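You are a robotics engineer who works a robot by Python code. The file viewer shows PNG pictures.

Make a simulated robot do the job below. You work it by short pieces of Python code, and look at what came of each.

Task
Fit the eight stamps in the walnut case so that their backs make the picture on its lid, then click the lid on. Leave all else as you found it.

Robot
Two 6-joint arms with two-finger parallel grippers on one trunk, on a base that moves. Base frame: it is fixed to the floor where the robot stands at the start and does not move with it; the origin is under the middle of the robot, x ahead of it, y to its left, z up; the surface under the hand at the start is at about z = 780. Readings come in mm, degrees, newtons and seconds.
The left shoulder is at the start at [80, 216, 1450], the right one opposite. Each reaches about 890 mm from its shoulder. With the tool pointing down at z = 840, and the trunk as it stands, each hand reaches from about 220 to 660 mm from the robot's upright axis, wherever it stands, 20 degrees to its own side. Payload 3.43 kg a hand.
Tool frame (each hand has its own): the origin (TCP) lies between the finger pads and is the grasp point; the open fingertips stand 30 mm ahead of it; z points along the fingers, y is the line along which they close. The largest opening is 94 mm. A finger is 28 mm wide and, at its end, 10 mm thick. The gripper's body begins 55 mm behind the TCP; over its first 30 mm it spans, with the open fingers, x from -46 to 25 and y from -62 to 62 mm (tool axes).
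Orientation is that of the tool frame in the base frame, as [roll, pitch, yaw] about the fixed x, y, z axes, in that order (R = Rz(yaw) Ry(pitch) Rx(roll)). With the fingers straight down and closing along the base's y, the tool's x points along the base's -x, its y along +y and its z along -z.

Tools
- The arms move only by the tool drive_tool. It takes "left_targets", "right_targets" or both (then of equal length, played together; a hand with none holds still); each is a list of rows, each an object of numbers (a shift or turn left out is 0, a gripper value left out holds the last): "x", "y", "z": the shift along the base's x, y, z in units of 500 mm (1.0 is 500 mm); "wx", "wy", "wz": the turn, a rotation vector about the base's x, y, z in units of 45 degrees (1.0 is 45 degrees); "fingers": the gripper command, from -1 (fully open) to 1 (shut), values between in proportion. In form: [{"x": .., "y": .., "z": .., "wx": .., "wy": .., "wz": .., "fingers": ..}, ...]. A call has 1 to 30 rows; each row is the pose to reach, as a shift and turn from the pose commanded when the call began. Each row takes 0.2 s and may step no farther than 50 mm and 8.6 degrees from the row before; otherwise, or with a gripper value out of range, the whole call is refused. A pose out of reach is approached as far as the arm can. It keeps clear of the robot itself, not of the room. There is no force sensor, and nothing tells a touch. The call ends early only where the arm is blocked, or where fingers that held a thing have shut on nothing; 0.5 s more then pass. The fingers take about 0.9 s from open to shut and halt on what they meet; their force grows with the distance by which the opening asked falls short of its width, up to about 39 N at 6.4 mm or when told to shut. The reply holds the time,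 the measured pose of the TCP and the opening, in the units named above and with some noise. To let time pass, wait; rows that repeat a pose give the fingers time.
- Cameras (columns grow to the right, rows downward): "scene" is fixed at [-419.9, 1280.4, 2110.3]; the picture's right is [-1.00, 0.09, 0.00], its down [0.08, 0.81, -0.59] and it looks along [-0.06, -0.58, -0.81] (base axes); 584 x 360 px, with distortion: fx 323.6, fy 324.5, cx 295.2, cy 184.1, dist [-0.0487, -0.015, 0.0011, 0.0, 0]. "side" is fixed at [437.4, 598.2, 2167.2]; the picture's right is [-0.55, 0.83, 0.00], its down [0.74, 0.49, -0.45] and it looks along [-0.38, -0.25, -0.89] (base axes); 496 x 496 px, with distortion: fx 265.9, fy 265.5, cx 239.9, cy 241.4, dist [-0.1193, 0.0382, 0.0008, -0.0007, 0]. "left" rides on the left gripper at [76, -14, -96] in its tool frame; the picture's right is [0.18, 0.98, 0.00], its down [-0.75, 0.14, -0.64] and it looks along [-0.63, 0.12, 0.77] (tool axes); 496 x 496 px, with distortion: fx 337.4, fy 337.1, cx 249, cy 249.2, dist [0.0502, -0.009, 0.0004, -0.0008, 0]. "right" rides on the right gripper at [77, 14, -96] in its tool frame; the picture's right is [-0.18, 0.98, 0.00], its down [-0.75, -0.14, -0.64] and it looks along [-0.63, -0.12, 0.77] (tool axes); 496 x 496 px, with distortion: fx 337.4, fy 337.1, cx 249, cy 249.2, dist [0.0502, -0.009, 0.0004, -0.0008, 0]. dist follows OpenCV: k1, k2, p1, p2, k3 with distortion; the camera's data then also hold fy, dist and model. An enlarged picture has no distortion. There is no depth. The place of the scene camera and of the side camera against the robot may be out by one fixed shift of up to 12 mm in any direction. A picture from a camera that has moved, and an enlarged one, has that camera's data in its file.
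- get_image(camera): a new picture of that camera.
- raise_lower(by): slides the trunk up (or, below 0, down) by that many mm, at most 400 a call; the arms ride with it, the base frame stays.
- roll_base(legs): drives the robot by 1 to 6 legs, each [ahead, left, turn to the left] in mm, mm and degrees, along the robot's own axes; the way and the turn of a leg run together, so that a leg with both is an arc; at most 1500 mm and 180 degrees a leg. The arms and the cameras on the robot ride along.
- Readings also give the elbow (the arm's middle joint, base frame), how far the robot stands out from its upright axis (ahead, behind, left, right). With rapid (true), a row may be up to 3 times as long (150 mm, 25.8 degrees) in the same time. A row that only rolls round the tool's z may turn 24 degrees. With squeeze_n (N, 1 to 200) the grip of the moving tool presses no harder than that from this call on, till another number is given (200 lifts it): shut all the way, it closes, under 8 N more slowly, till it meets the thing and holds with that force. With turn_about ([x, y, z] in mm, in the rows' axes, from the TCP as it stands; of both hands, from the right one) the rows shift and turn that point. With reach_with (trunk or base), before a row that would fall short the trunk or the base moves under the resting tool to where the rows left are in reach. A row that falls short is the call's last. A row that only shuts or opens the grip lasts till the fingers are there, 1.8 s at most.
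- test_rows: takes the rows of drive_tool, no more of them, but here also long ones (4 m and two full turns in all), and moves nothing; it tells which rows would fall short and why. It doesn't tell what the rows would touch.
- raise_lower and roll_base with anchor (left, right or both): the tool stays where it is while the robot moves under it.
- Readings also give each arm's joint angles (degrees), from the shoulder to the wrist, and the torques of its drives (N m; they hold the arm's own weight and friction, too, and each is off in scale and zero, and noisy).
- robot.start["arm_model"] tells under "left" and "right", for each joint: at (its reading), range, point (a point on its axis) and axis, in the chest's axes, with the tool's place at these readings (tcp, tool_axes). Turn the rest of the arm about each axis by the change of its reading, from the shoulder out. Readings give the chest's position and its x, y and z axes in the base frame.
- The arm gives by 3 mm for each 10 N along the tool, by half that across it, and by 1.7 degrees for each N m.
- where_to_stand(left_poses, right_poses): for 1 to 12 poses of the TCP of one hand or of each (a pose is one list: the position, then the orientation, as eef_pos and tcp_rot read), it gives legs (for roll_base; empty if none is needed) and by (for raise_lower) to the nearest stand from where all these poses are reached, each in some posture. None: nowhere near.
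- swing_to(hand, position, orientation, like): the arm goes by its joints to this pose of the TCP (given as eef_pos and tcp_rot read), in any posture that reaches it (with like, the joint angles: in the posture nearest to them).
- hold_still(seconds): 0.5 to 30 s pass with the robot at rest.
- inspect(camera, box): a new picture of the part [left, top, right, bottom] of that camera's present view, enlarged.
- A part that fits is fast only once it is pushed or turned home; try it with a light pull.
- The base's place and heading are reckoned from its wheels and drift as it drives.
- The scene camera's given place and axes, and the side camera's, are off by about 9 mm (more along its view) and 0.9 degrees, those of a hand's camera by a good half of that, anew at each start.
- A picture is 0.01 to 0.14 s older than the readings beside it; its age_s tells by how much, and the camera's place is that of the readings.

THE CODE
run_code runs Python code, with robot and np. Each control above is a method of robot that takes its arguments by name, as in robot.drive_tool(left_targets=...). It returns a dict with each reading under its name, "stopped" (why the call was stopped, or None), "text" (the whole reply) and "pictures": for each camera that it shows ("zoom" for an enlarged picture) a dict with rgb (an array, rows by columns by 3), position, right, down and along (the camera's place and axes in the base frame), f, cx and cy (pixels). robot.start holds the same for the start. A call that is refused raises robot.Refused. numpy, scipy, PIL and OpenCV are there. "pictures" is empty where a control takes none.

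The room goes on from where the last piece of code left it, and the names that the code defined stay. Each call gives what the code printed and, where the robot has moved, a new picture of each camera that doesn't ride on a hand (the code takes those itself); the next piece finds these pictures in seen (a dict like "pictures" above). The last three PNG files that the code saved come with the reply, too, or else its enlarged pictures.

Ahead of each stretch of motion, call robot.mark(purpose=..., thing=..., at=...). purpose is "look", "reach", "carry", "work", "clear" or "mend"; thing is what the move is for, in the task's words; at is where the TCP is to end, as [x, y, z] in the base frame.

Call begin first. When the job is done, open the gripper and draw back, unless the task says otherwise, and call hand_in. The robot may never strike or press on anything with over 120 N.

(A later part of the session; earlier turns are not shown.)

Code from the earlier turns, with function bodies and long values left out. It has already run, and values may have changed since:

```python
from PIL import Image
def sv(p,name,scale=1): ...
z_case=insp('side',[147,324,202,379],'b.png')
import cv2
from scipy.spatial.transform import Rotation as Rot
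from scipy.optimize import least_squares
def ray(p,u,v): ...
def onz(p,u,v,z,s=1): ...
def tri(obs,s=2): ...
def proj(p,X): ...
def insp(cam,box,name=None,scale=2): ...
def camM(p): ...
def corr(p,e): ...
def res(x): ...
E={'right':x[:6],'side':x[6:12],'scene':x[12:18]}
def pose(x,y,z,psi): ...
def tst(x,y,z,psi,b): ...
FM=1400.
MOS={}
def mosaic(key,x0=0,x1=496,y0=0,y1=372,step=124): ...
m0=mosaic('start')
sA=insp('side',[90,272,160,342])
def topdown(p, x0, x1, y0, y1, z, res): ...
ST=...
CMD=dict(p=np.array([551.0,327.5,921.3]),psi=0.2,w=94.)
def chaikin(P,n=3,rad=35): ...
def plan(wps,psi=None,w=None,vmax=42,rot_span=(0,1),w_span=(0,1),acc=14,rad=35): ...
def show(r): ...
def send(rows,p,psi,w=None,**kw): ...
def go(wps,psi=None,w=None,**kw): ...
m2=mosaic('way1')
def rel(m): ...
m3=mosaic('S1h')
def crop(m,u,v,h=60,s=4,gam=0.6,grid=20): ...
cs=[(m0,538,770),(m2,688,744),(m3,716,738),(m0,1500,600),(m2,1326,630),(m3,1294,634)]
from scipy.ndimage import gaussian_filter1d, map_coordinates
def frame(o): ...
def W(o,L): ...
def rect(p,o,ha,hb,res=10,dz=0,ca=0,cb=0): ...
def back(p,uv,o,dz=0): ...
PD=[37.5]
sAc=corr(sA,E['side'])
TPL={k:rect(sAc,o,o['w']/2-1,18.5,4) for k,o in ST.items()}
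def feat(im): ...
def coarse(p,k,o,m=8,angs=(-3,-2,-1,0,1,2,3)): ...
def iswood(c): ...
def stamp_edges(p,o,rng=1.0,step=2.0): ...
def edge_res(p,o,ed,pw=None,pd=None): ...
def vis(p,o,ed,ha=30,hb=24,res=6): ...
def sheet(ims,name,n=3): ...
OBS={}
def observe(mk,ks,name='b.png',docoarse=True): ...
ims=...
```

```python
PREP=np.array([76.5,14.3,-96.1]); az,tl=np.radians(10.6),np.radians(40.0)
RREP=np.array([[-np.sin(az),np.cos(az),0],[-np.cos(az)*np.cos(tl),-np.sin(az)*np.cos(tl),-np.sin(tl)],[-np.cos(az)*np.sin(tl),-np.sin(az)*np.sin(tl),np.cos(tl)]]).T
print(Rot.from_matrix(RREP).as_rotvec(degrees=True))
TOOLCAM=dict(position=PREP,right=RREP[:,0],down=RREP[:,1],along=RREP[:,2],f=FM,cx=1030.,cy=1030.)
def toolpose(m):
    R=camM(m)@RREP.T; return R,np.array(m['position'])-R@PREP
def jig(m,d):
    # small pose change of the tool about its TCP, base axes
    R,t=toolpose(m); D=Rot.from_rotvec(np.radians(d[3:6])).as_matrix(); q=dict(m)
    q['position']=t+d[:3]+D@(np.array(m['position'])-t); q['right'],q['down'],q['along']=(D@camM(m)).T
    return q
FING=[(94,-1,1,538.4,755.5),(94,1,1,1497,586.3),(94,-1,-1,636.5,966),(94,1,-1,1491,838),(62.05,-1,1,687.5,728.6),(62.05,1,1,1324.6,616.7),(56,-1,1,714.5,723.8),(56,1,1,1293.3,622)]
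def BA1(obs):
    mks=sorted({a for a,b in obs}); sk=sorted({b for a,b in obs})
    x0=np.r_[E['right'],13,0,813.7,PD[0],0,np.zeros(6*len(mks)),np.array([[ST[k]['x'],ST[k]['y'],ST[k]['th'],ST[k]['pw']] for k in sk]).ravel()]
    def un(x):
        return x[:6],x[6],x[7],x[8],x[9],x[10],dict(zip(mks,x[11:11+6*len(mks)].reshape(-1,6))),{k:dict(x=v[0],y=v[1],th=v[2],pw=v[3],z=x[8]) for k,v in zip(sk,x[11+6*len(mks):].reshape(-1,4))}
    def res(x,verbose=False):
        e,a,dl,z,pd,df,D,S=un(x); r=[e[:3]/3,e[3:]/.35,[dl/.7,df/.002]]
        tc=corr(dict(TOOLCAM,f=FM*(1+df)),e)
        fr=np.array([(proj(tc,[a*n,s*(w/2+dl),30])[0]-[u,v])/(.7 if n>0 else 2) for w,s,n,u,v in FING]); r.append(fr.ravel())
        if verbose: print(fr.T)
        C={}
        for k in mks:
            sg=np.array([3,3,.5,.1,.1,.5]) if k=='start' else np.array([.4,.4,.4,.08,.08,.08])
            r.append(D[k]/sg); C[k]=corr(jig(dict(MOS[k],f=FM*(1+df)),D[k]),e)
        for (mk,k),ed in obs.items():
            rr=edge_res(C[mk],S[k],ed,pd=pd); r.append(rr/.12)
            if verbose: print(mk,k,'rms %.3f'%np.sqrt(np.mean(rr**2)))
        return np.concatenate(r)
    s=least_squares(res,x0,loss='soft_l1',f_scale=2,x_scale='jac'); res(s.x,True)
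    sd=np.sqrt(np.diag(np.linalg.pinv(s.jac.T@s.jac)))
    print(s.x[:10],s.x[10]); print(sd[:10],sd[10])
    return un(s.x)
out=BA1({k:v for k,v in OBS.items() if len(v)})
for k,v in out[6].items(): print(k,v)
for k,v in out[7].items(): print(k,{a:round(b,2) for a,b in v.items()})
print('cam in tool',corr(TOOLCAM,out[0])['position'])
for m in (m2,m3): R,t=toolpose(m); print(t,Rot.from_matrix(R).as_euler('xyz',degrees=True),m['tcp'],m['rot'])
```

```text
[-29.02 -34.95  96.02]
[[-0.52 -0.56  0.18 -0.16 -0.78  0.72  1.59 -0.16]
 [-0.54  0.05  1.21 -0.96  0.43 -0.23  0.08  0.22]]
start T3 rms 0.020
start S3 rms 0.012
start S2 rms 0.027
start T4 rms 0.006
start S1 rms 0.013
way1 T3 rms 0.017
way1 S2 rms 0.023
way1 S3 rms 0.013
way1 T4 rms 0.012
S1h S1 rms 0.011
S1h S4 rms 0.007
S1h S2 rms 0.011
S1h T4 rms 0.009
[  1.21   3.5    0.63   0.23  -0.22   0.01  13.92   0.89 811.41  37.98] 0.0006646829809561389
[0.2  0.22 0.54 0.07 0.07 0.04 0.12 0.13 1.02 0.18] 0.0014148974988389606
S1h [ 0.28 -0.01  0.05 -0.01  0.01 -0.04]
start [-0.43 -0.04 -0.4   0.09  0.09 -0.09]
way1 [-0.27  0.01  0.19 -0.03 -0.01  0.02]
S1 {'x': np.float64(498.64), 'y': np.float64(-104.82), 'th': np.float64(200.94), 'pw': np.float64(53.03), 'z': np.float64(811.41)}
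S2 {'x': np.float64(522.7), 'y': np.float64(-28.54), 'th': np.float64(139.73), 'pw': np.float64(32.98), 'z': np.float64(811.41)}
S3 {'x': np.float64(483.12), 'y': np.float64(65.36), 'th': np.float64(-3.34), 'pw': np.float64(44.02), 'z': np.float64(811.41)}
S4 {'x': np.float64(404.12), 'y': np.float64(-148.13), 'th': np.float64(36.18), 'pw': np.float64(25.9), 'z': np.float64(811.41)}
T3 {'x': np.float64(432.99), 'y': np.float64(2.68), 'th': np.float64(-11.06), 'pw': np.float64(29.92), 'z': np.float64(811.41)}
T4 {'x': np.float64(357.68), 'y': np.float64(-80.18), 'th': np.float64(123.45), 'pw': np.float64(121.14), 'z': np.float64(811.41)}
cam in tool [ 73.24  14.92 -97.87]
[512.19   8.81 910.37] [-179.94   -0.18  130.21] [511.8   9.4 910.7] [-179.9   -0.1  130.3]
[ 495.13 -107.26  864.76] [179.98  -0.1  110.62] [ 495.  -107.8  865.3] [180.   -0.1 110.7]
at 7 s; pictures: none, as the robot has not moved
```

```python
E['right']=out[0]; PD[0]=38.0
WID=dict(S1=55,S2=35,S3=46,S4=28,T1=38,T2=52,T3=32,T4=42)
for k in ST:
    if k in out[7] and k!='T4': ST[k].update({a:float(b) for a,b in out[7][k].items()})
    else: ST[k]['x']+=2; ST[k]['z']=811.4
    ST[k]['w']=WID[k]; ST[k]['pw']=WID[k]-2
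def C(mk): return corr(MOS[mk],E['right'])
def planeimg(p,o,org,ex,ey,r0,r1,res=12,grid=5):
    a=np.arange(r0[0],r0[1],1/res); b=np.arange(r1[1],r1[0],-1/res); A,B=np.meshgrid(a,b)
    L=np.array(org)+A.ravel()[:,None]*np.array(ex)+B.ravel()[:,None]*np.array(ey)
    uv=proj(p,W(o,L)).astype(np.float32).reshape(A.shape+(2,)); im=cv2.remap(p['rgb'],uv[...,0],uv[...,1],cv2.INTER_CUBIC)
    im=((im/255.)**.7*255).astype(np.uint8); ov=im.copy()
    for g in np.arange(np.ceil(r0[0]/grid)*grid,r0[1],grid): X=int(round((g-r0[0])*res)); cv2.line(ov,(X,0),(X,len(b)),(0,255,255),1); cv2.putText(im,'%g'%g,(X+2,12),0,.4,(255,0,0),1)
    for g in np.arange(np.ceil(r1[0]/grid)*grid,r1[1],grid): Y=int(round((r1[1]-g)*res)); cv2.line(ov,(0,Y),(len(a),Y),(0,255,255),1); cv2.putText(im,'%g'%g,(2,Y-2),0,.4,(255,0,0),1)
    return cv2.addWeighted(im,.75,ov,.25,0)
o=ST['S1']
sheet([planeimg(C('start'),o,[27.5,0,0],[0,1,0],[0,0,1],(-25,25),(-32,4)),planeimg(C('S1h'),o,[27.5,0,0],[0,1,0],[0,0,1],(-25,25),(-32,4))],'a.png',2)
CASE=dict(x=548,y=278,z=801,th=-9.2)
Image.fromarray(planeimg(C('case0'),CASE,[0,0,0],[1,0,0],[0,1,0],(-100,100),(-70,70),7,10)).save('b.png')
```

```text
at 7 s; pictures: a.png, b.png
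```

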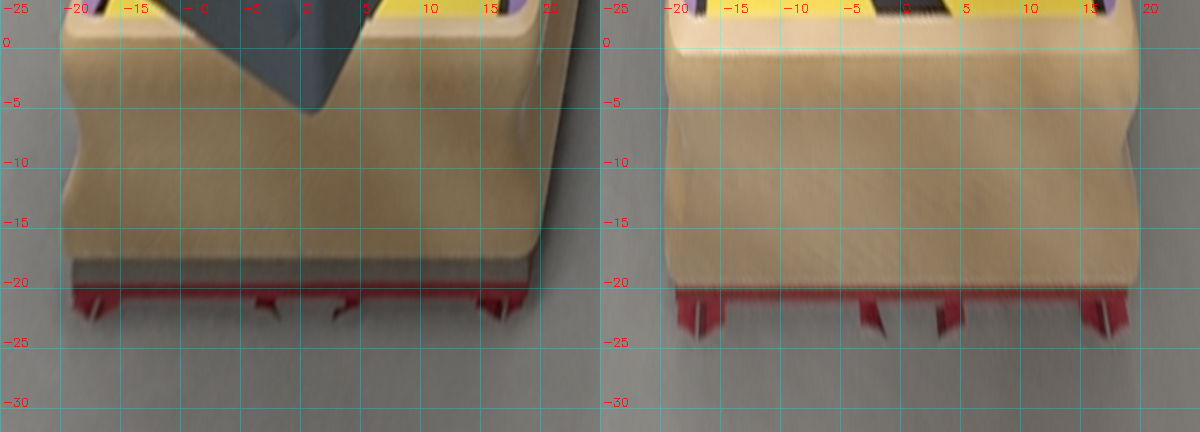

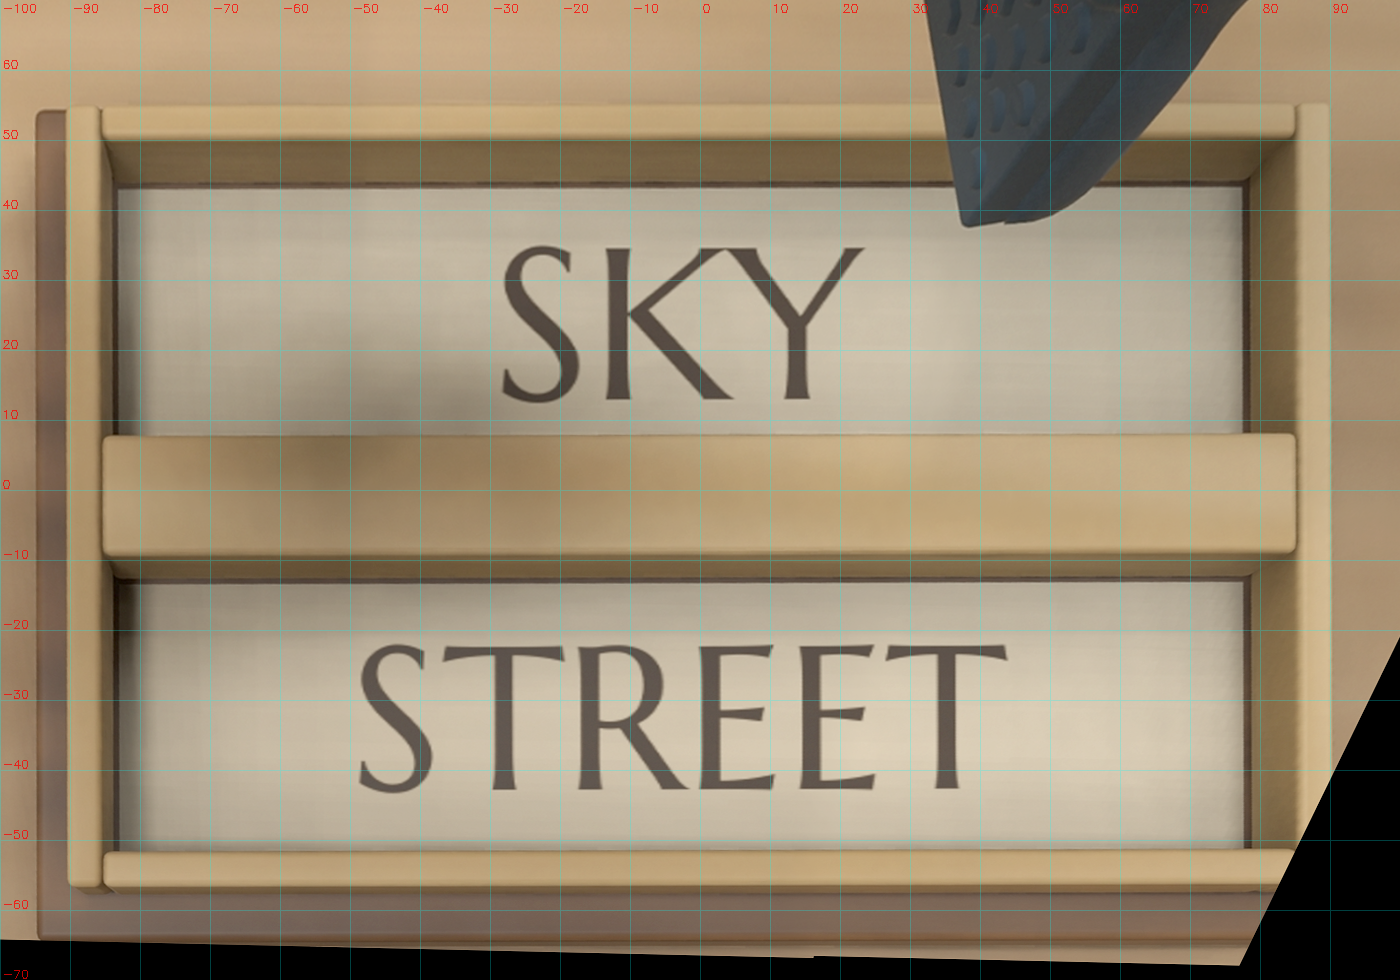

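```python
def psi_of(R): return np.degrees(np.arctan2(-R[1,0],-R[0,0]))
def wrap(a): return (a+180)%360-180
def fit_stamp(p,k,o,free='xyt',rng=1.2,docoarse=True):
    if docoarse:
        v,q=coarse(p,k,o,angs=(-4,-3,-2,-1,0,1,2,3,4))
        if v>.6: o=q
    else: v=1
    for it in range(2):
        ed=stamp_edges(p,o,rng if it==0 else .8)
        def mk(x):
            q=dict(o,x=x[0],y=x[1],th=x[2])
            if 'z' in free: q['z']=x[3]
            if 'r' in free: q['tilt']=x[4:6].copy()
            return q
        x0=np.r_[o['x'],o['y'],o['th'],o['z'],o.get('tilt',[0,0])]
        s=least_squares(lambda x:np.r_[edge_res(p,mk(x),ed)/.05,(x-x0)/3],x0,loss='soft_l1'); o=mk(s.x)
    rr=edge_res(p,o,ed)
    print(k,'ncc %.2f'%v,'n',[int((ed[:,0]==s).sum()) for s in range(4)],'rms %.3f'%np.sqrt(np.mean(rr**2)),np.array([o['x'],o['y'],o['z'],o['th']]),o.get('tilt',''))
    return o,ed
def close(n=15):
    return send([dict(fingers=1.0)],CMD['p'],CMD['psi'],0.,squeeze_n=n)
r=go([CMD['p']+[3.24,2.45,-16],CMD['p']+[3.24,2.45,-31.9]],psi=CMD['psi']+.36,vmax=20,acc=8)
r=close()
m=mosaic('S1g'); sv(m,'a.png',0.5); print(toolpose(m)[1])
o,ed=fit_stamp(C('S1g'),'S1',ST['S1'],'xytzr')
```

```text
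4 rows
t 7.8 stopped None tcp [497.5, -103.5, 833.2] rot [-179.9, -0.2, 110.7] grip 56.0 | cmd [ 499.64 -102.45  834.1 ] -69.04
   joints [31.9, 5.3, 0.0, 81.6, 0.0, -87.0, 37.7] torq [0.46, 9.98, -1.26, 7.48, 0.09, 0.1, -0.12] chest [89.6, 313.2, 1451.3]
t 9.4 stopped None tcp [497.2, -103.5, 833.6] rot [-179.9, -0.1, 111.3] grip 39.2 | cmd [ 499.64 -102.45  834.1 ] -69.04
   joints [31.9, 5.2, 0.0, 81.8, 0.0, -87.1, 37.1] torq [0.61, 9.78, -1.31, 7.5, 0.04, 0.13, -0.15] chest [89.8, 313.2, 1451.3]
[ 498.44 -103.63  834.34]
S1 ncc 0.86 n [16, 17, 15, 6] rms 0.009 [ 498.65 -104.29  812.42  200.99] [-0.01 -0.01]
at 9 s; pictures: scene, side, a.png
```

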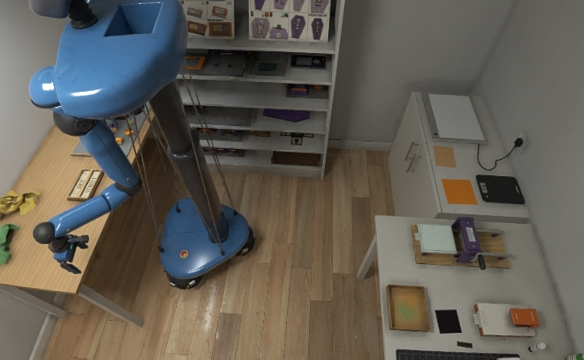

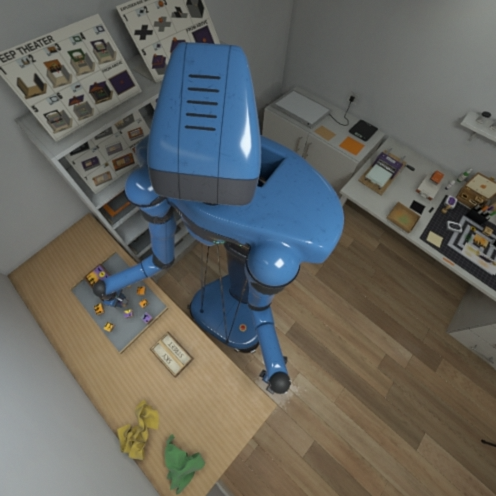

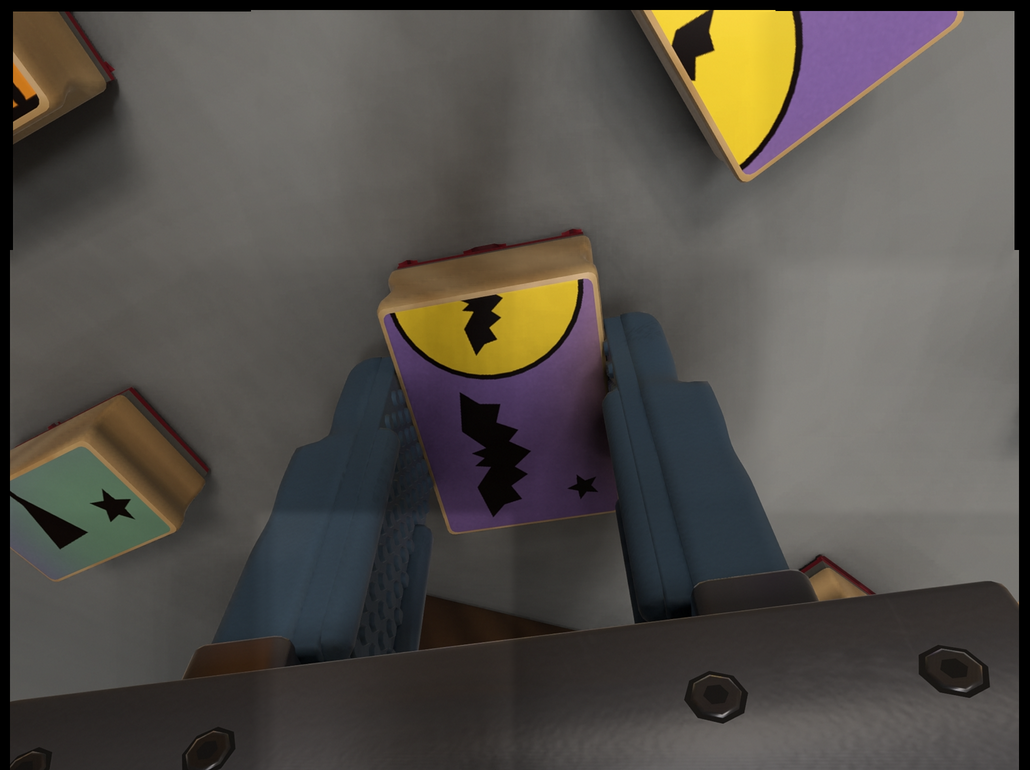

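```python
def intool(mk,o):
    R,t=toolpose(MOS[mk]); Ro,c=frame(o); return R.T@Ro,R.T@(c-t)
def fromtool(mk,g):
    R,t=toolpose(MOS[mk]); Ro=R@g[0]; c=t+R@g[1]
    th=np.degrees(np.arctan2(Ro[1,1],Ro[0,1])); o=dict(x=c[0],y=c[1],z=c[2],th=th)
    o['tilt']=Rot.from_matrix(frame(o)[0].T@Ro).as_rotvec(degrees=True)[:2]; return o
G=intool('S1g',o); print(G[1])
c=W(CASE,[-.15,-.55])[0]; CASE.update(x=c[0],y=c[1],th=-9.05)
tgt=W(CASE,[-56.0,29.5])[0]; print(tgt)
robot.mark(purpose='carry',thing='stamp with the big bat (sky 1)',at=[round(tgt[0]),round(tgt[1]),836])
p=CMD['p']
r=go([[p[0],p[1],888],[tgt[0],tgt[1]+1,888],[tgt[0],tgt[1]+1,859]],psi=CASE['th']+90,rot_span=(.05,.96))
m=mosaic('S1p'); sv(m,'a.png',0.5); print(toolpose(m)[1])
o,ed=fit_stamp(C('S1p'),'S1',dict(ST['S1'],**fromtool('S1p',G)),'xytzr',docoarse=False); print(intool('S1p',o)[1])
Image.fromarray(planeimg(C('S1p'),CASE,[0,0,0],[1,0,0],[0,1,0],(-100,100),(-70,70),7,10)).save('b.png')
```

```text
[-0.75 -0.01 21.92]
[585.42 328.9  801.  ]
23 rows
t 14.4 stopped stopped in row 17 (right hand): the held thing left the tool; the commanded pose is now the measured one tcp [562.7, 224.7, 886.5] rot [-179.9, -0.5, -133.9] grip 0.0 | cmd [585.42 329.9  859.  ] 80.95
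   joints [-17.6, 9.2, 0.0, 86.4, -0.2, -95.9, -28.4] torq [0.06, 11.28, -1.39, 7.1, 0.04, 0.03, -0.1] chest [89.8, 313.4, 1451.3]
time: 14.4
left_eef_pos: [380.2, 740.0, 933.8]
left_tcp_rot: [179.9, 0.0, -179.8]
left_grip_width: 94.0
left_joint angles: [44.7, -8.7, 0.0, 114.8, 0.0, -106.1, -44.7]
left_joint torques: [-0.42, 6.74, -0.66, 5.94, -0.04, -0.01, -0.12]
left_elbow: [156.5, 515.7, 1088.8]
right_eef_pos: [562.7, 224.7, 886.5]
right_tcp_rot: [-179.9, -0.5, -133.9]
right_grip_width: 0.0
right_joint angles: [-17.6, 9.2, 0.0, 86.4, -0.2, -95.9, -28.4]
right_joint torques: [0.06, 11.28, -1.39, 7.1, 0.04, 0.03, -0.1]
right_elbow: [261.4, 127.4, 1098.4]
right joints allow a turn about the tool's z of: [200.0, -140.0]
trunk travel left (down, up): [-782.0, 58.0]
robot x, y, heading: [88.8, 314.5, 0.0]
stands out: [526.0, 381.0, 487.0, 362.0]
chest position: [89.8, 313.4, 1451.3]
chest axes: [[1.0, 0.003, -0.0002], [-0.003, 1.0, -0.0001], [0.0002, 0.0001, 1.0]]
stopped in row 17 (right hand): the held thing left the tool; the commanded pose is now the measured one
[563.23 224.01 886.73]
numpy/_core/fromnumeric.py:3860: RuntimeWarning: Mean of empty slice.
  return _methods._mean(a, axis=axis, dtype=dtype,
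numpy/_core/_methods.py:144: RuntimeWarning: invalid value encountered in scalar divide
  ret = ret.dtype.type(ret / rcount)
S1 ncc 1.00 n [0, 0, 0, 0] rms nan [563.63 224.44 864.8  -44.15] [-0.12 -0.3 ]
[-0.75 -0.01 21.92]
at 14 s; pictures: scene, side, a.png, b.png
```

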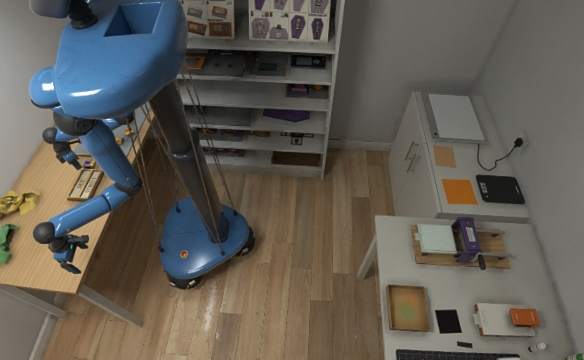

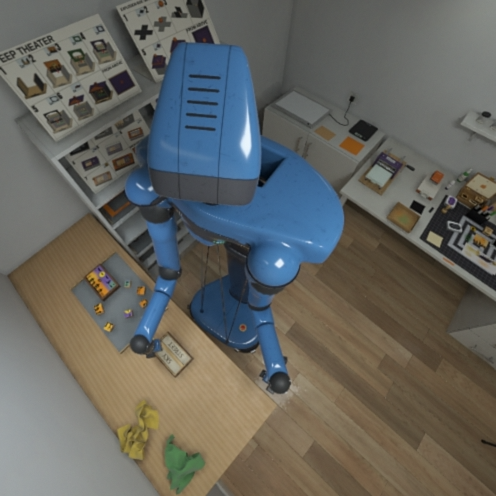

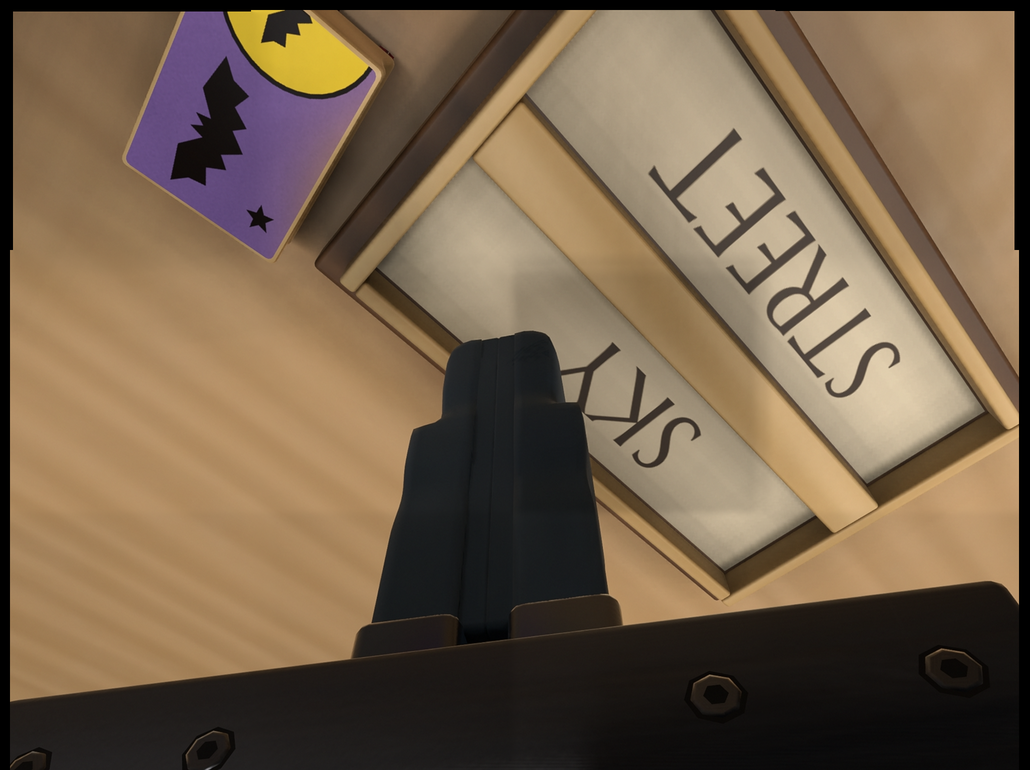

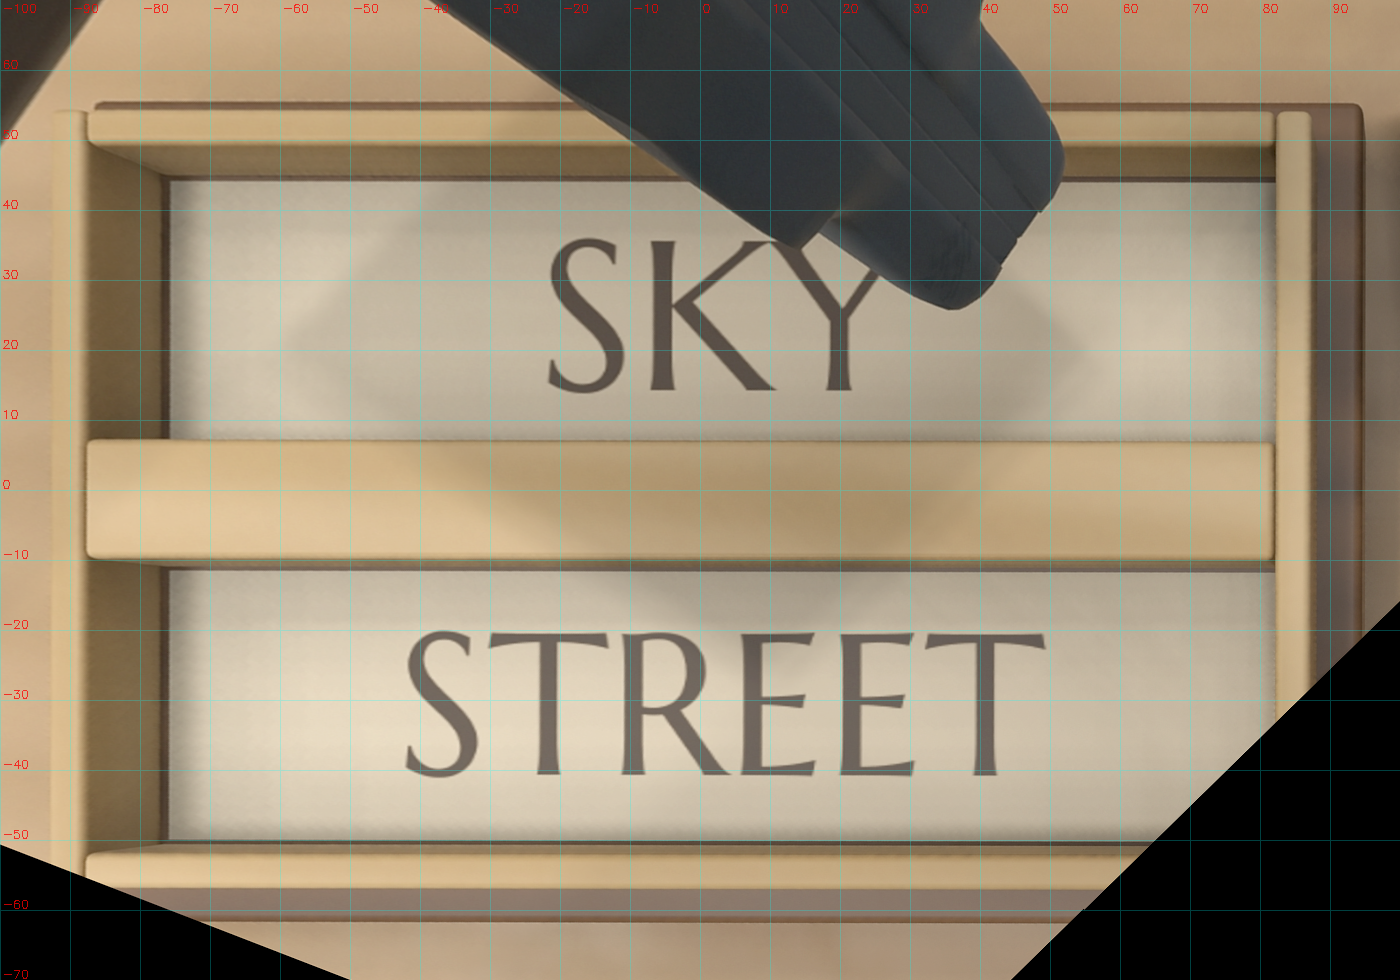

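```python
MOS['drop']=MOS.pop('S1p'); R,t=toolpose(MOS['drop']); print(Rot.from_matrix(R).as_euler('xyz',degrees=True))
CMD.update(p=t.copy(),psi=psi_of(R),w=0.)
Image.fromarray(planeimg(C('drop'),CASE,[0,0,1],[1,0,0],[0,1,0],(60,190),(-60,80),7,10)).save('a.png')
z2=insp('side',[147,324,202,379]); z3=insp('scene',[68,145,118,178],'c.png')
Image.fromarray(np.hstack([z_case['rgb'],z2['rgb'],(np.abs(z2['rgb'].astype(int)-z_case['rgb'])*4).clip(0,255).astype(np.uint8)])).save('b.png')
```

```text
[ 179.95   -0.42 -133.94]
at 14 s; pictures: a.png, c.png, b.png
```

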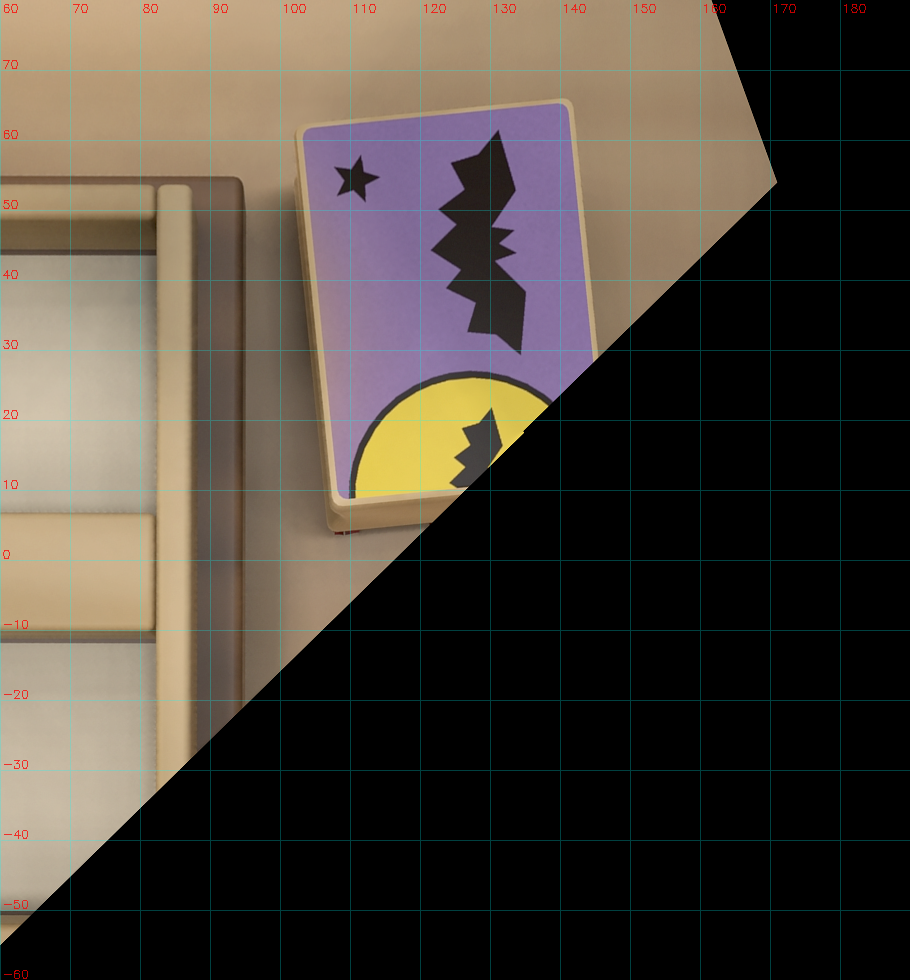

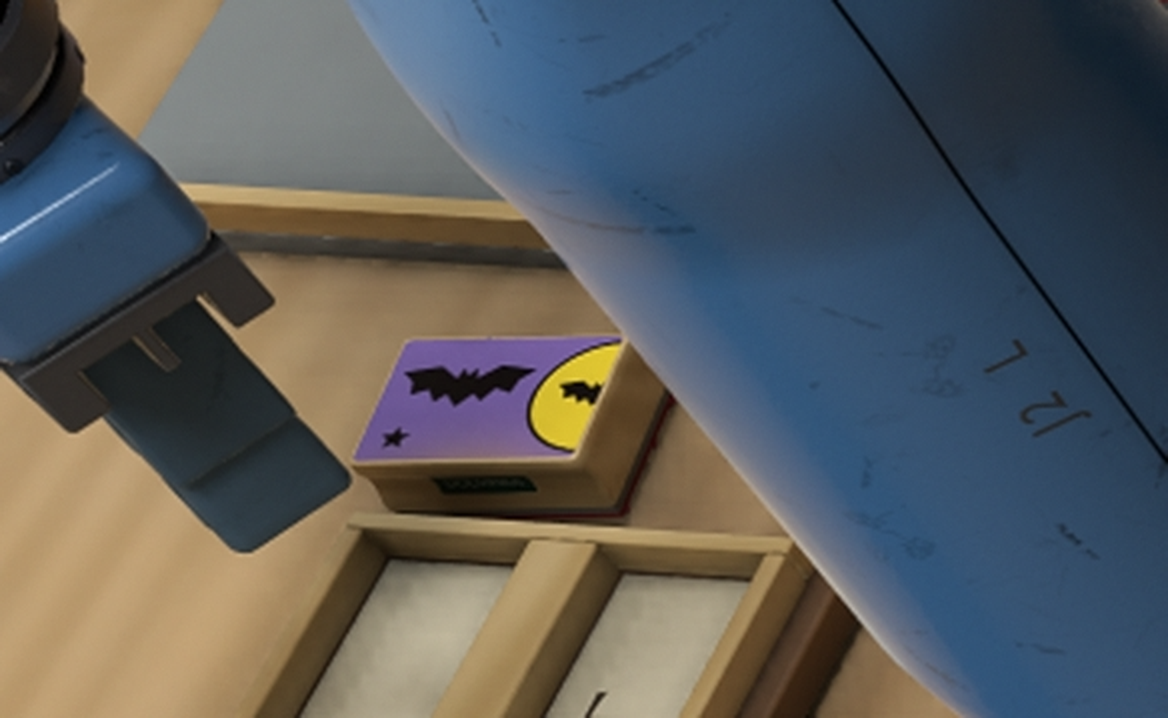

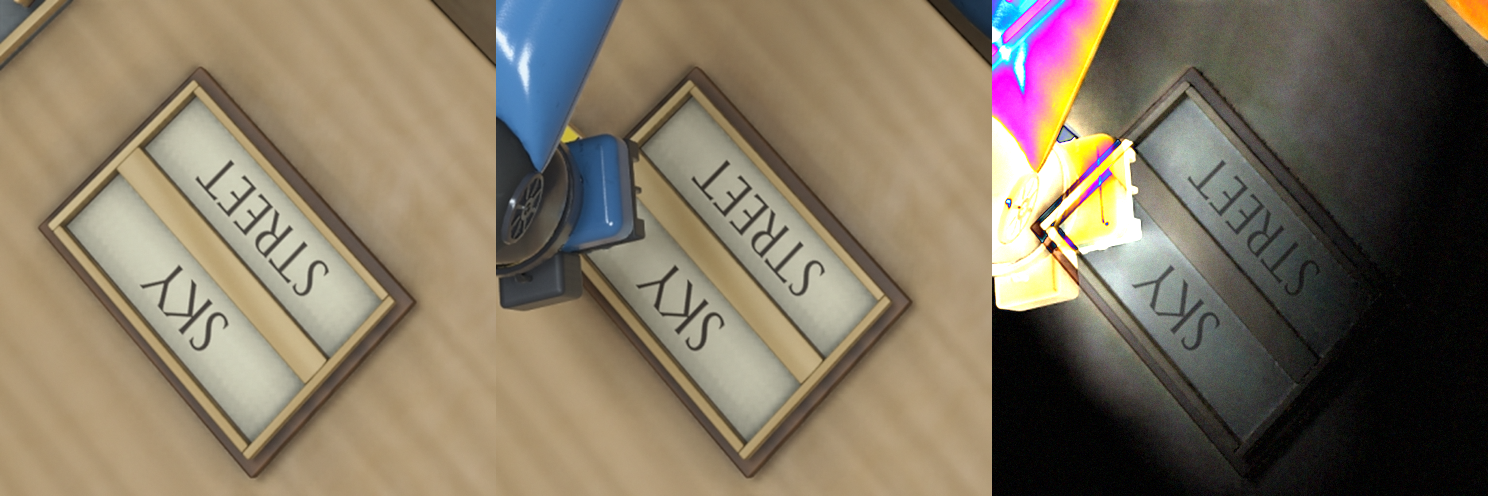

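```python
DIM=dict(pl=84.0,b1=9.4,b2=50.0,h=11.0,gap=1.0,wt=5.0,r=1.0)
c=W(CASE,[-1.5,-.6])[0]; CASE.update(x=c[0],y=c[1],z=791.5)   # from here on z is the paper floor
def case_boxes():
    d=DIM; L=d['pl']+d['gap']; B=d['b2']+d['gap']; D=d['b1']-d['gap']; h=d['h']; t=d['wt']
    return [((-L-t,-B-t,0),(-L,B+t,h)),((L,-B-t,0),(L+t,B+t,h)),((-L,B,0),(L,B+t,h)),((-L,-B-t,0),(L,-B,h)),((-L,-D,0),(L,D,h))]
def hit(o,lo,hi,P,cam):
    R,c=frame(o); a=(P-c)@R; b=(cam-c)@R; d=b-a; d=np.where(np.abs(d)<1e-9,1e-9,d)
    t0=(np.array(lo)-a)/d; t1=(np.array(hi)-a)/d
    return max(np.minimum(t0,t1).max(),0.004)<min(np.maximum(t0,t1).min(),1)
def hidden(P,cam,cs,stamps,walls=True):
    if walls and any(hit(cs,np.array(lo)-[.3,.3,0],np.array(hi)+[.3,.3,0],P,cam) for lo,hi in case_boxes()): return True
    return any(hit(s,(-s['w']/2-1.5,-21.5,-24),(s['w']/2+1.5,21.5,1),P,cam) for s in stamps)
# paper edges: (axis, sign, dim name, outward sign, span)
def paper_list():
    d=DIM; L=[]
    for s in (1,-1):
        for row in (1,-1): L.append((0,s,'pl',s,sorted((row*(d['b1']+2),row*(d['b2']-2)))))
        L.append((1,s,'b2',s,(-d['pl']+2,d['pl']-2))); L.append((1,s,'b1',-s,(-d['pl']+2,d['pl']-2)))
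    return L
def ransac_line(pts,tol=.08,smax=.03):
    best=None
    for i in range(len(pts)):
        for j in range(i+2,len(pts)):
            sl=(pts[j,1]-pts[i,1])/(pts[j,0]-pts[i,0])
            if abs(sl)>smax: continue
            inl=np.abs(pts[:,1]-pts[i,1]-sl*(pts[:,0]-pts[i,0]))<tol
            if best is None or inl.sum()>best.sum(): best=inl
    return pts[best] if best is not None and best.sum()>=4 else pts[:0]
def paper_edges(p,cs,stamps=(),rng=2.5):
    out=[]; t=np.arange(-rng-.8,rng+.801,.05)
    for idx,(ax,s,nm,ow,span) in enumerate(paper_list()):
        n=np.eye(2)[ax]; e=np.eye(2)[1-ax]; h=s*DIM[nm]; pts=[]
        for q in np.arange(span[0],span[1],2.5):
            if hidden(W(cs,n*h+e*q)[0],p['position'],cs,stamps): continue
            L=(n[None,None]*(h+ow*t)[:,None,None]+e[None,None]*(q+np.linspace(-.8,.8,7))[None,:,None]).reshape(-1,2)
            uv=proj(p,W(cs,L)).astype(np.float32).reshape(len(t),7,2)
            if uv.min()<32 or uv[...,0].max()>2025 or uv[...,1].max()>1530: continue
            c=cv2.remap(p['rgb'],uv[...,0],uv[...,1],cv2.INTER_LINEAR).astype(float).mean(1); y=c.mean(1)
            g=-gaussian_filter1d(y,2,order=1); i=12+np.argmax(g[12:-12]); ci,co=c[i-10],c[i+8]
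            if not(ci[2]/ci[0]>.62 and ci[0]>ci[2] and co.mean()<.72*ci.mean() and co[0]>co[2]*1.1 and ci.mean()>35): continue
            d=.5*(g[i-1]-g[i+1])/(g[i-1]-2*g[i]+g[i+1]-1e-9); pts.append((q,t[i]+np.clip(d,-1,1)*.05))
        if len(pts)<4: continue
        for q,tt in ransac_line(np.array(pts)): out.append((idx,*proj(p,W(cs,n*(h+ow*tt)+e*q))[0]))
    return np.array(out).reshape(-1,3)
def paper_res(p,cs,ed,dim=None):
    dim=dim or DIM; PL=paper_list(); L=back(p,ed[:,1:],cs); i=ed[:,0].astype(int)
    ax=np.array([PL[j][0] for j in i]); h=np.array([PL[j][1]*dim[PL[j][2]] for j in i])
    return L[np.arange(len(i)),ax]-h
CE={k:paper_edges(C(k),CASE) for k in ('case0','drop')}
def res(x,v=False):
    dim=dict(DIM,pl=x[4],b1=x[5],b2=x[6]); cs=dict(x=x[0],y=x[1],z=x[2],th=x[3]); r=[]
    for k,d,sg in (('case0',x[7:13],[1,1.5,.7,.1,.1,.1]),('drop',x[13:19],[.5,.5,.5,.1,.1,.1])):
        rr=paper_res(corr(jig(MOS[k],d),E['right']),cs,CE[k],dim); r+=[rr/.1,d/np.array(sg)]
        if v: print(k,np.bincount(CE[k][:,0].astype(int),minlength=8),np.sqrt(np.mean(rr**2)),d)
    return np.concatenate(r)
s=least_squares(res,np.r_[CASE['x'],CASE['y'],CASE['z'],CASE['th'],84,9.4,50,np.zeros(12)],loss='soft_l1'); res(s.x,True); print(s.x[:7],np.sqrt(np.diag(np.linalg.inv(s.jac.T@s.jac)))[:7])
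CASE.update(x=s.x[0],y=s.x[1],z=s.x[2],th=s.x[3]); DIM.update(pl=s.x[4],b1=s.x[5],b2=s.x[6]); JIG={'case0':s.x[7:13],'drop':s.x[13:19]}
def CJ(k): return corr(jig(MOS[k],JIG.get(k,np.zeros(6))),E['right'])
sheet([vis(CJ(k),CASE,CE[k],105,72,5) for k in CE],'b.png',1)
c=W(CASE,[125.8,37.6])[0]
o,ed=fit_stamp(CJ('drop'),'S1',dict(ST['S1'],x=c[0],y=c[1],z=800,th=-93.5),'xytz',rng=2)
S1d=o
```

```text
case0 [14 15 58  0 13 12  0 65] 0.013516944202276698 [-0.15  0.45 -1.   -0.03 -0.01 -0.05]
drop [ 0  0 44  0 15 15 57 66] 0.00706564612789303 [ 0.04 -0.05  0.36  0.05 -0.04  0.05]
[546.05 279.82 792.71  -9.11  82.99   9.03  49.29] [0.67 0.97 2.08 0.08 0.83 0.09 0.49]
S1 ncc 0.74 n [7, 17, 17, 25] rms 0.022 [564.31 149.5  803.24 -93.33]
at 14 s; pictures: b.png
```

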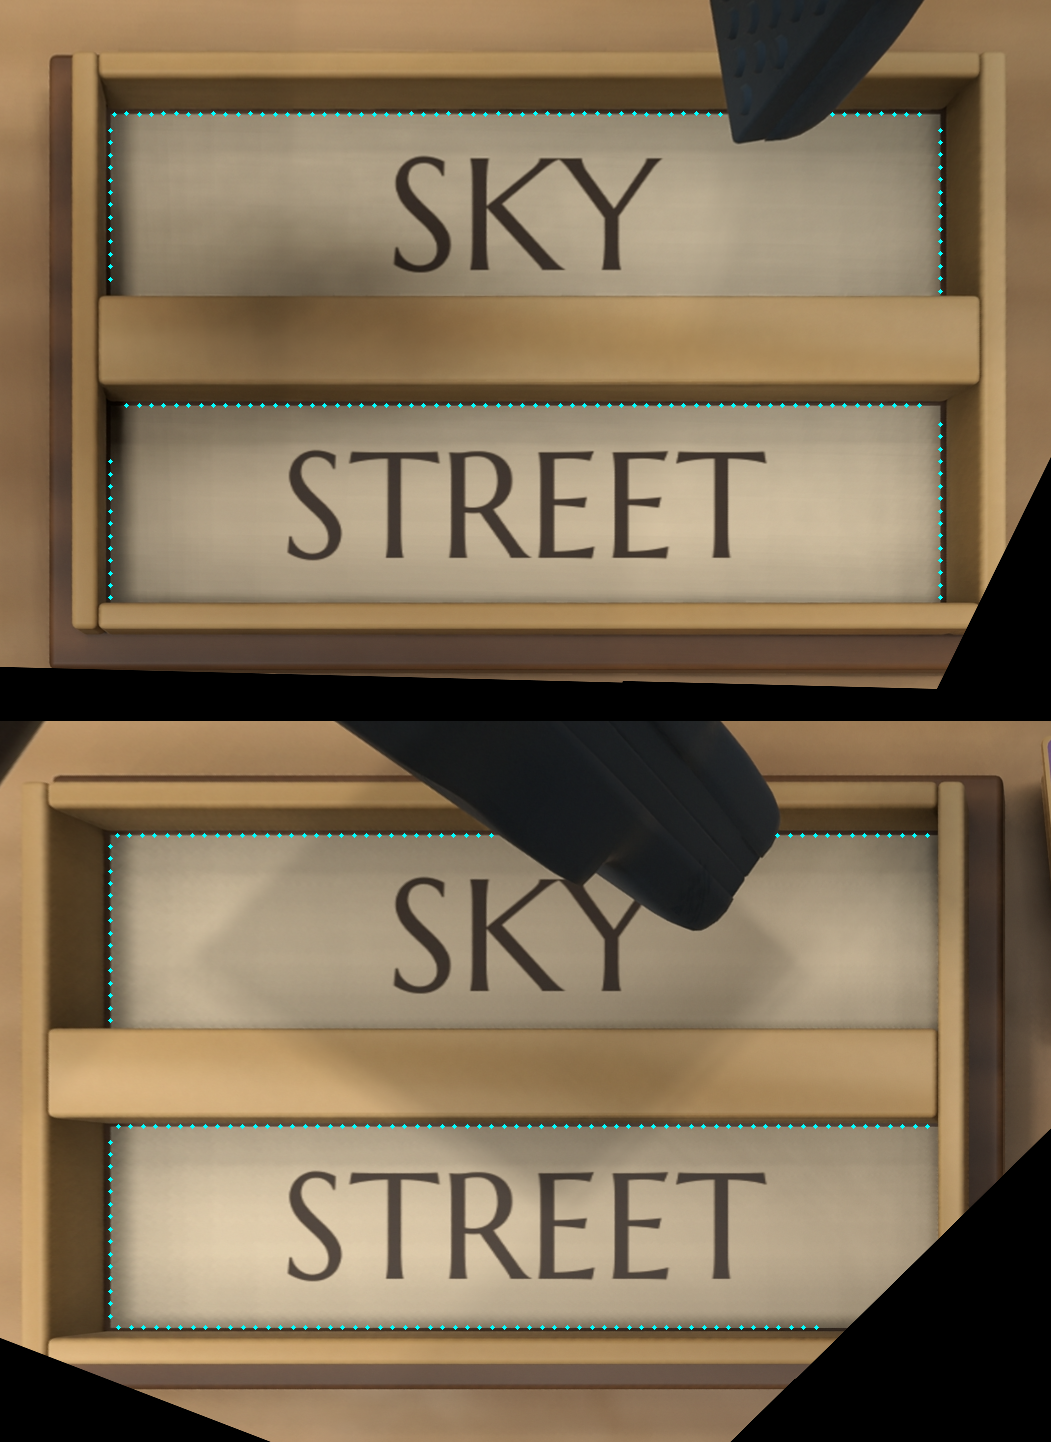

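```python
def levelvec(R,zt=(0,0,-1)):
    return np.degrees(np.cross(R[:,2],np.array(zt,float)))
def go(wps,psi=None,w=None,tilt=None,**kw):
    rows,psi=plan(wps,psi,w,**kw); print(len(rows),'rows')
    if tilt is not None:
        for i,row in enumerate(rows):
            a=row['wz']*45; q=(Rot.from_euler('z',a,degrees=True)*Rot.from_rotvec(np.array(tilt)*(i+1)/len(rows),degrees=True)).as_rotvec(degrees=True)
            if abs(a)>170 and q[2]*a<0: q=q*(1-360/np.linalg.norm(q))
            row.update(wx=float(q[0]/45),wy=float(q[1]/45),wz=float(q[2]/45))
    r=send(rows,wps[-1],psi,w)
    if r['stopped']: raise RuntimeError('stopped')
    return r
R,t=toolpose(jig(MOS['drop'],JIG['drop'])); lv=levelvec(R); print(lv)
ST['S1']=dict(S1d)
robot.mark(purpose='mend',thing='dropped stamp with the big bat (sky 1)',at=[564,150,823])
r=go([[564.3,149.5,872],[564.3,149.5,843]],psi=-3.33,w=45.5,tilt=lv,w_span=(0,.6))
m=mosaic('S1h2'); sv(m,'a.png',0.5); R,t=toolpose(m); print(t,psi_of(R),levelvec(R))
o,ed=fit_stamp(C('S1h2'),'S1',ST['S1'],'xytzr'); g=intool('S1h2',o); print(g[1],g[0])
```

```text
[ 0.22 -0.29  0.  ]
9 rows
t 16.9 stopped None tcp [563.7, 148.5, 843.6] rot [-179.7, 0.0, 176.7] grip 45.0 | cmd [564.3 149.5 843. ] -3.33
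   joints [-7.2, 7.0, 0.0, 81.4, -0.2, -88.6, 10.6] torq [0.21, 10.22, -1.32, 7.5, 0.07, 0.03, -0.18] chest [89.7, 313.4, 1451.3]
[564.78 148.21 844.67] -3.3168766639926983 [ 0.17 -0.21  0.  ]
S1 ncc 0.84 n [16, 17, 22, 18] rms 0.008 [565.27 149.22 804.14 -93.43] [-0.04  0.05]
[-0.58  1.16 40.53] [[ 1.  0.  0.]
 [ 0. -1. -0.]
 [ 0.  0. -1.]]
at 17 s; pictures: scene, side, a.png
```

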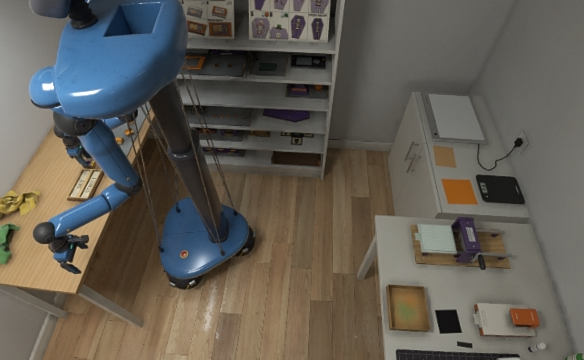

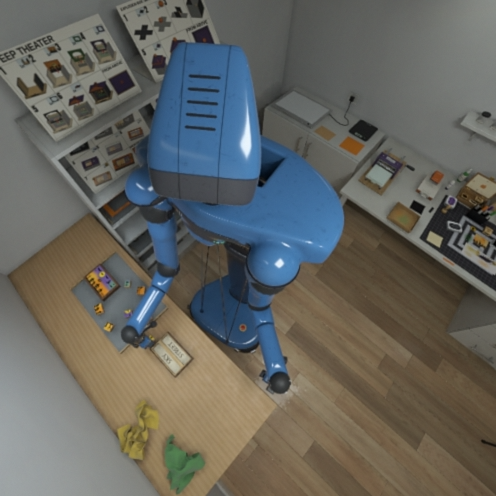

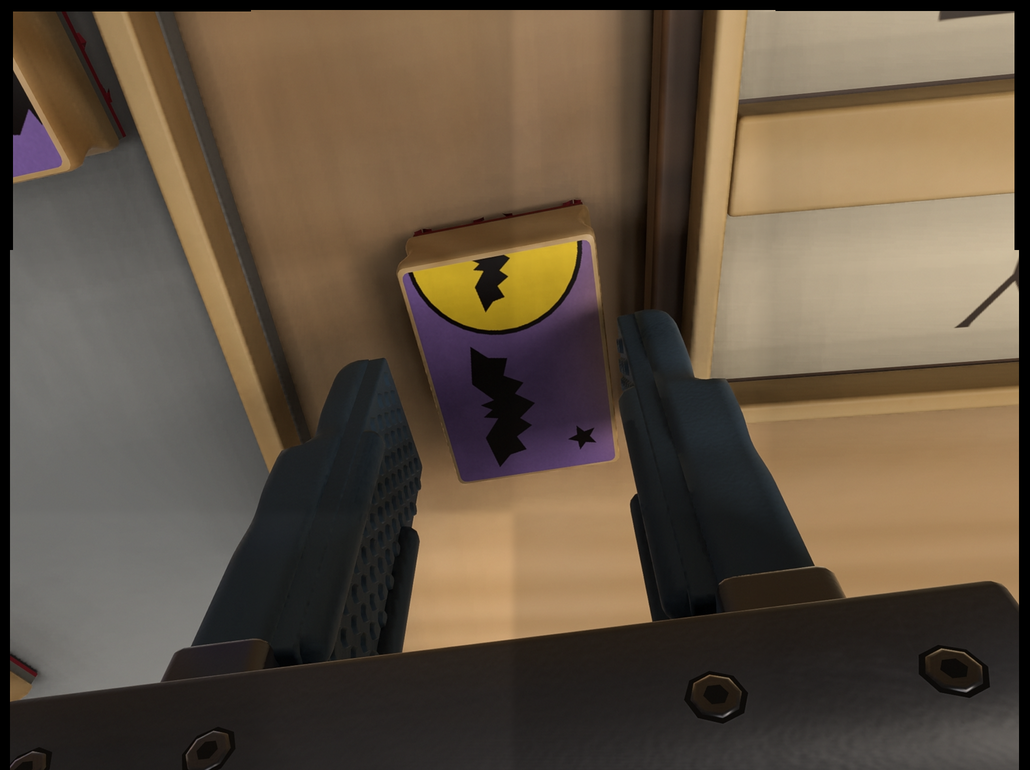

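```python
d=np.array([o['x'],o['y'],o['z']+20.2])-t; print(d)
r=go([CMD['p']+[d[0],d[1],-8],CMD['p']+d],psi=CMD['psi']-.1,vmax=15,acc=6,rad=4)
r=close(30)
m=mosaic('S1g2'); R,t=toolpose(m); print(t,psi_of(R),levelvec(R))
o,ed=fit_stamp(C('S1g2'),'S1',o,'xytzr'); G=intool('S1g2',o); print(G[1],G[0][2]*57.3)
p=CMD['p']
r=go([[p[0],p[1],860],[p[0]+6,p[1]+45,860]],psi=20,rot_span=(.35,1),rad=15)
m=mosaic('S1l'); sv(m,'a.png',0.5); R,t=toolpose(m); print(t,psi_of(R),levelvec(R))
o,ed=fit_stamp(C('S1l'),'S1',dict(ST['S1'],**fromtool('S1l',G)),'xytzr',docoarse=False); G2=intool('S1l',o); print(G2[1],G2[0][2]*57.3)
```

```text
[  0.49   1.01 -20.34]
4 rows
t 18.0 stopped None tcp [564.1, 148.5, 824.0] rot [-179.7, 0.0, 176.7] grip 45.0 | cmd [564.79 150.51 822.66] -3.43
   joints [-7.3, 7.7, 0.0, 76.8, -0.2, -84.7, 10.7] torq [0.5, 9.86, -1.11, 7.17, 0.12, 0.06, -0.15] chest [89.7, 313.2, 1451.3]
t 18.7 stopped None tcp [564.2, 148.0, 824.1] rot [-179.7, 0.0, 176.7] grip 39.1 | cmd [564.79 150.51 822.66] -3.43
   joints [-7.1, 7.7, 0.0, 76.8, -0.2, -84.7, 10.5] torq [-0.44, 11.01, -1.16, 6.4, 0.15, 0.05, -0.07] chest [89.7, 313.4, 1451.3]
[564.7  149.56 825.44] -3.1527332436350566 [ 0.21 -0.18  0.  ]
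S1 ncc 0.79 n [16, 17, 11, 6] rms 0.009 [564.8  149.46 805.24 -93.21] [0.05 0.01]
[-0.17 -0.02 20.2 ] [  0.17   0.17 -57.3 ]
7 rows
t 20.6 stopped None tcp [571.3, 195.5, 860.1] rot [-180.0, 0.2, -159.9] grip 39.1 | cmd [570.79 195.51 860.  ] 20
   joints [-13.2, 9.0, 0.0, 81.9, 0.1, -90.7, -6.7] torq [0.59, 11.62, -1.13, 6.82, 0.11, 0.07, -0.16] chest [89.8, 313.4, 1451.3]
[570.98 194.16 861.82] 20.054606275957624 [-0.15  0.07  0.  ]
S1 ncc 1.00 n [16, 17, 11, 5] rms 0.008 [571.16 194.26 841.62 -70.  ] [-0.28  0.28]
[-0.17 -0.02 20.2 ] [  0.16   0.16 -57.3 ]
at 21 s; pictures: scene, side, a.png
```

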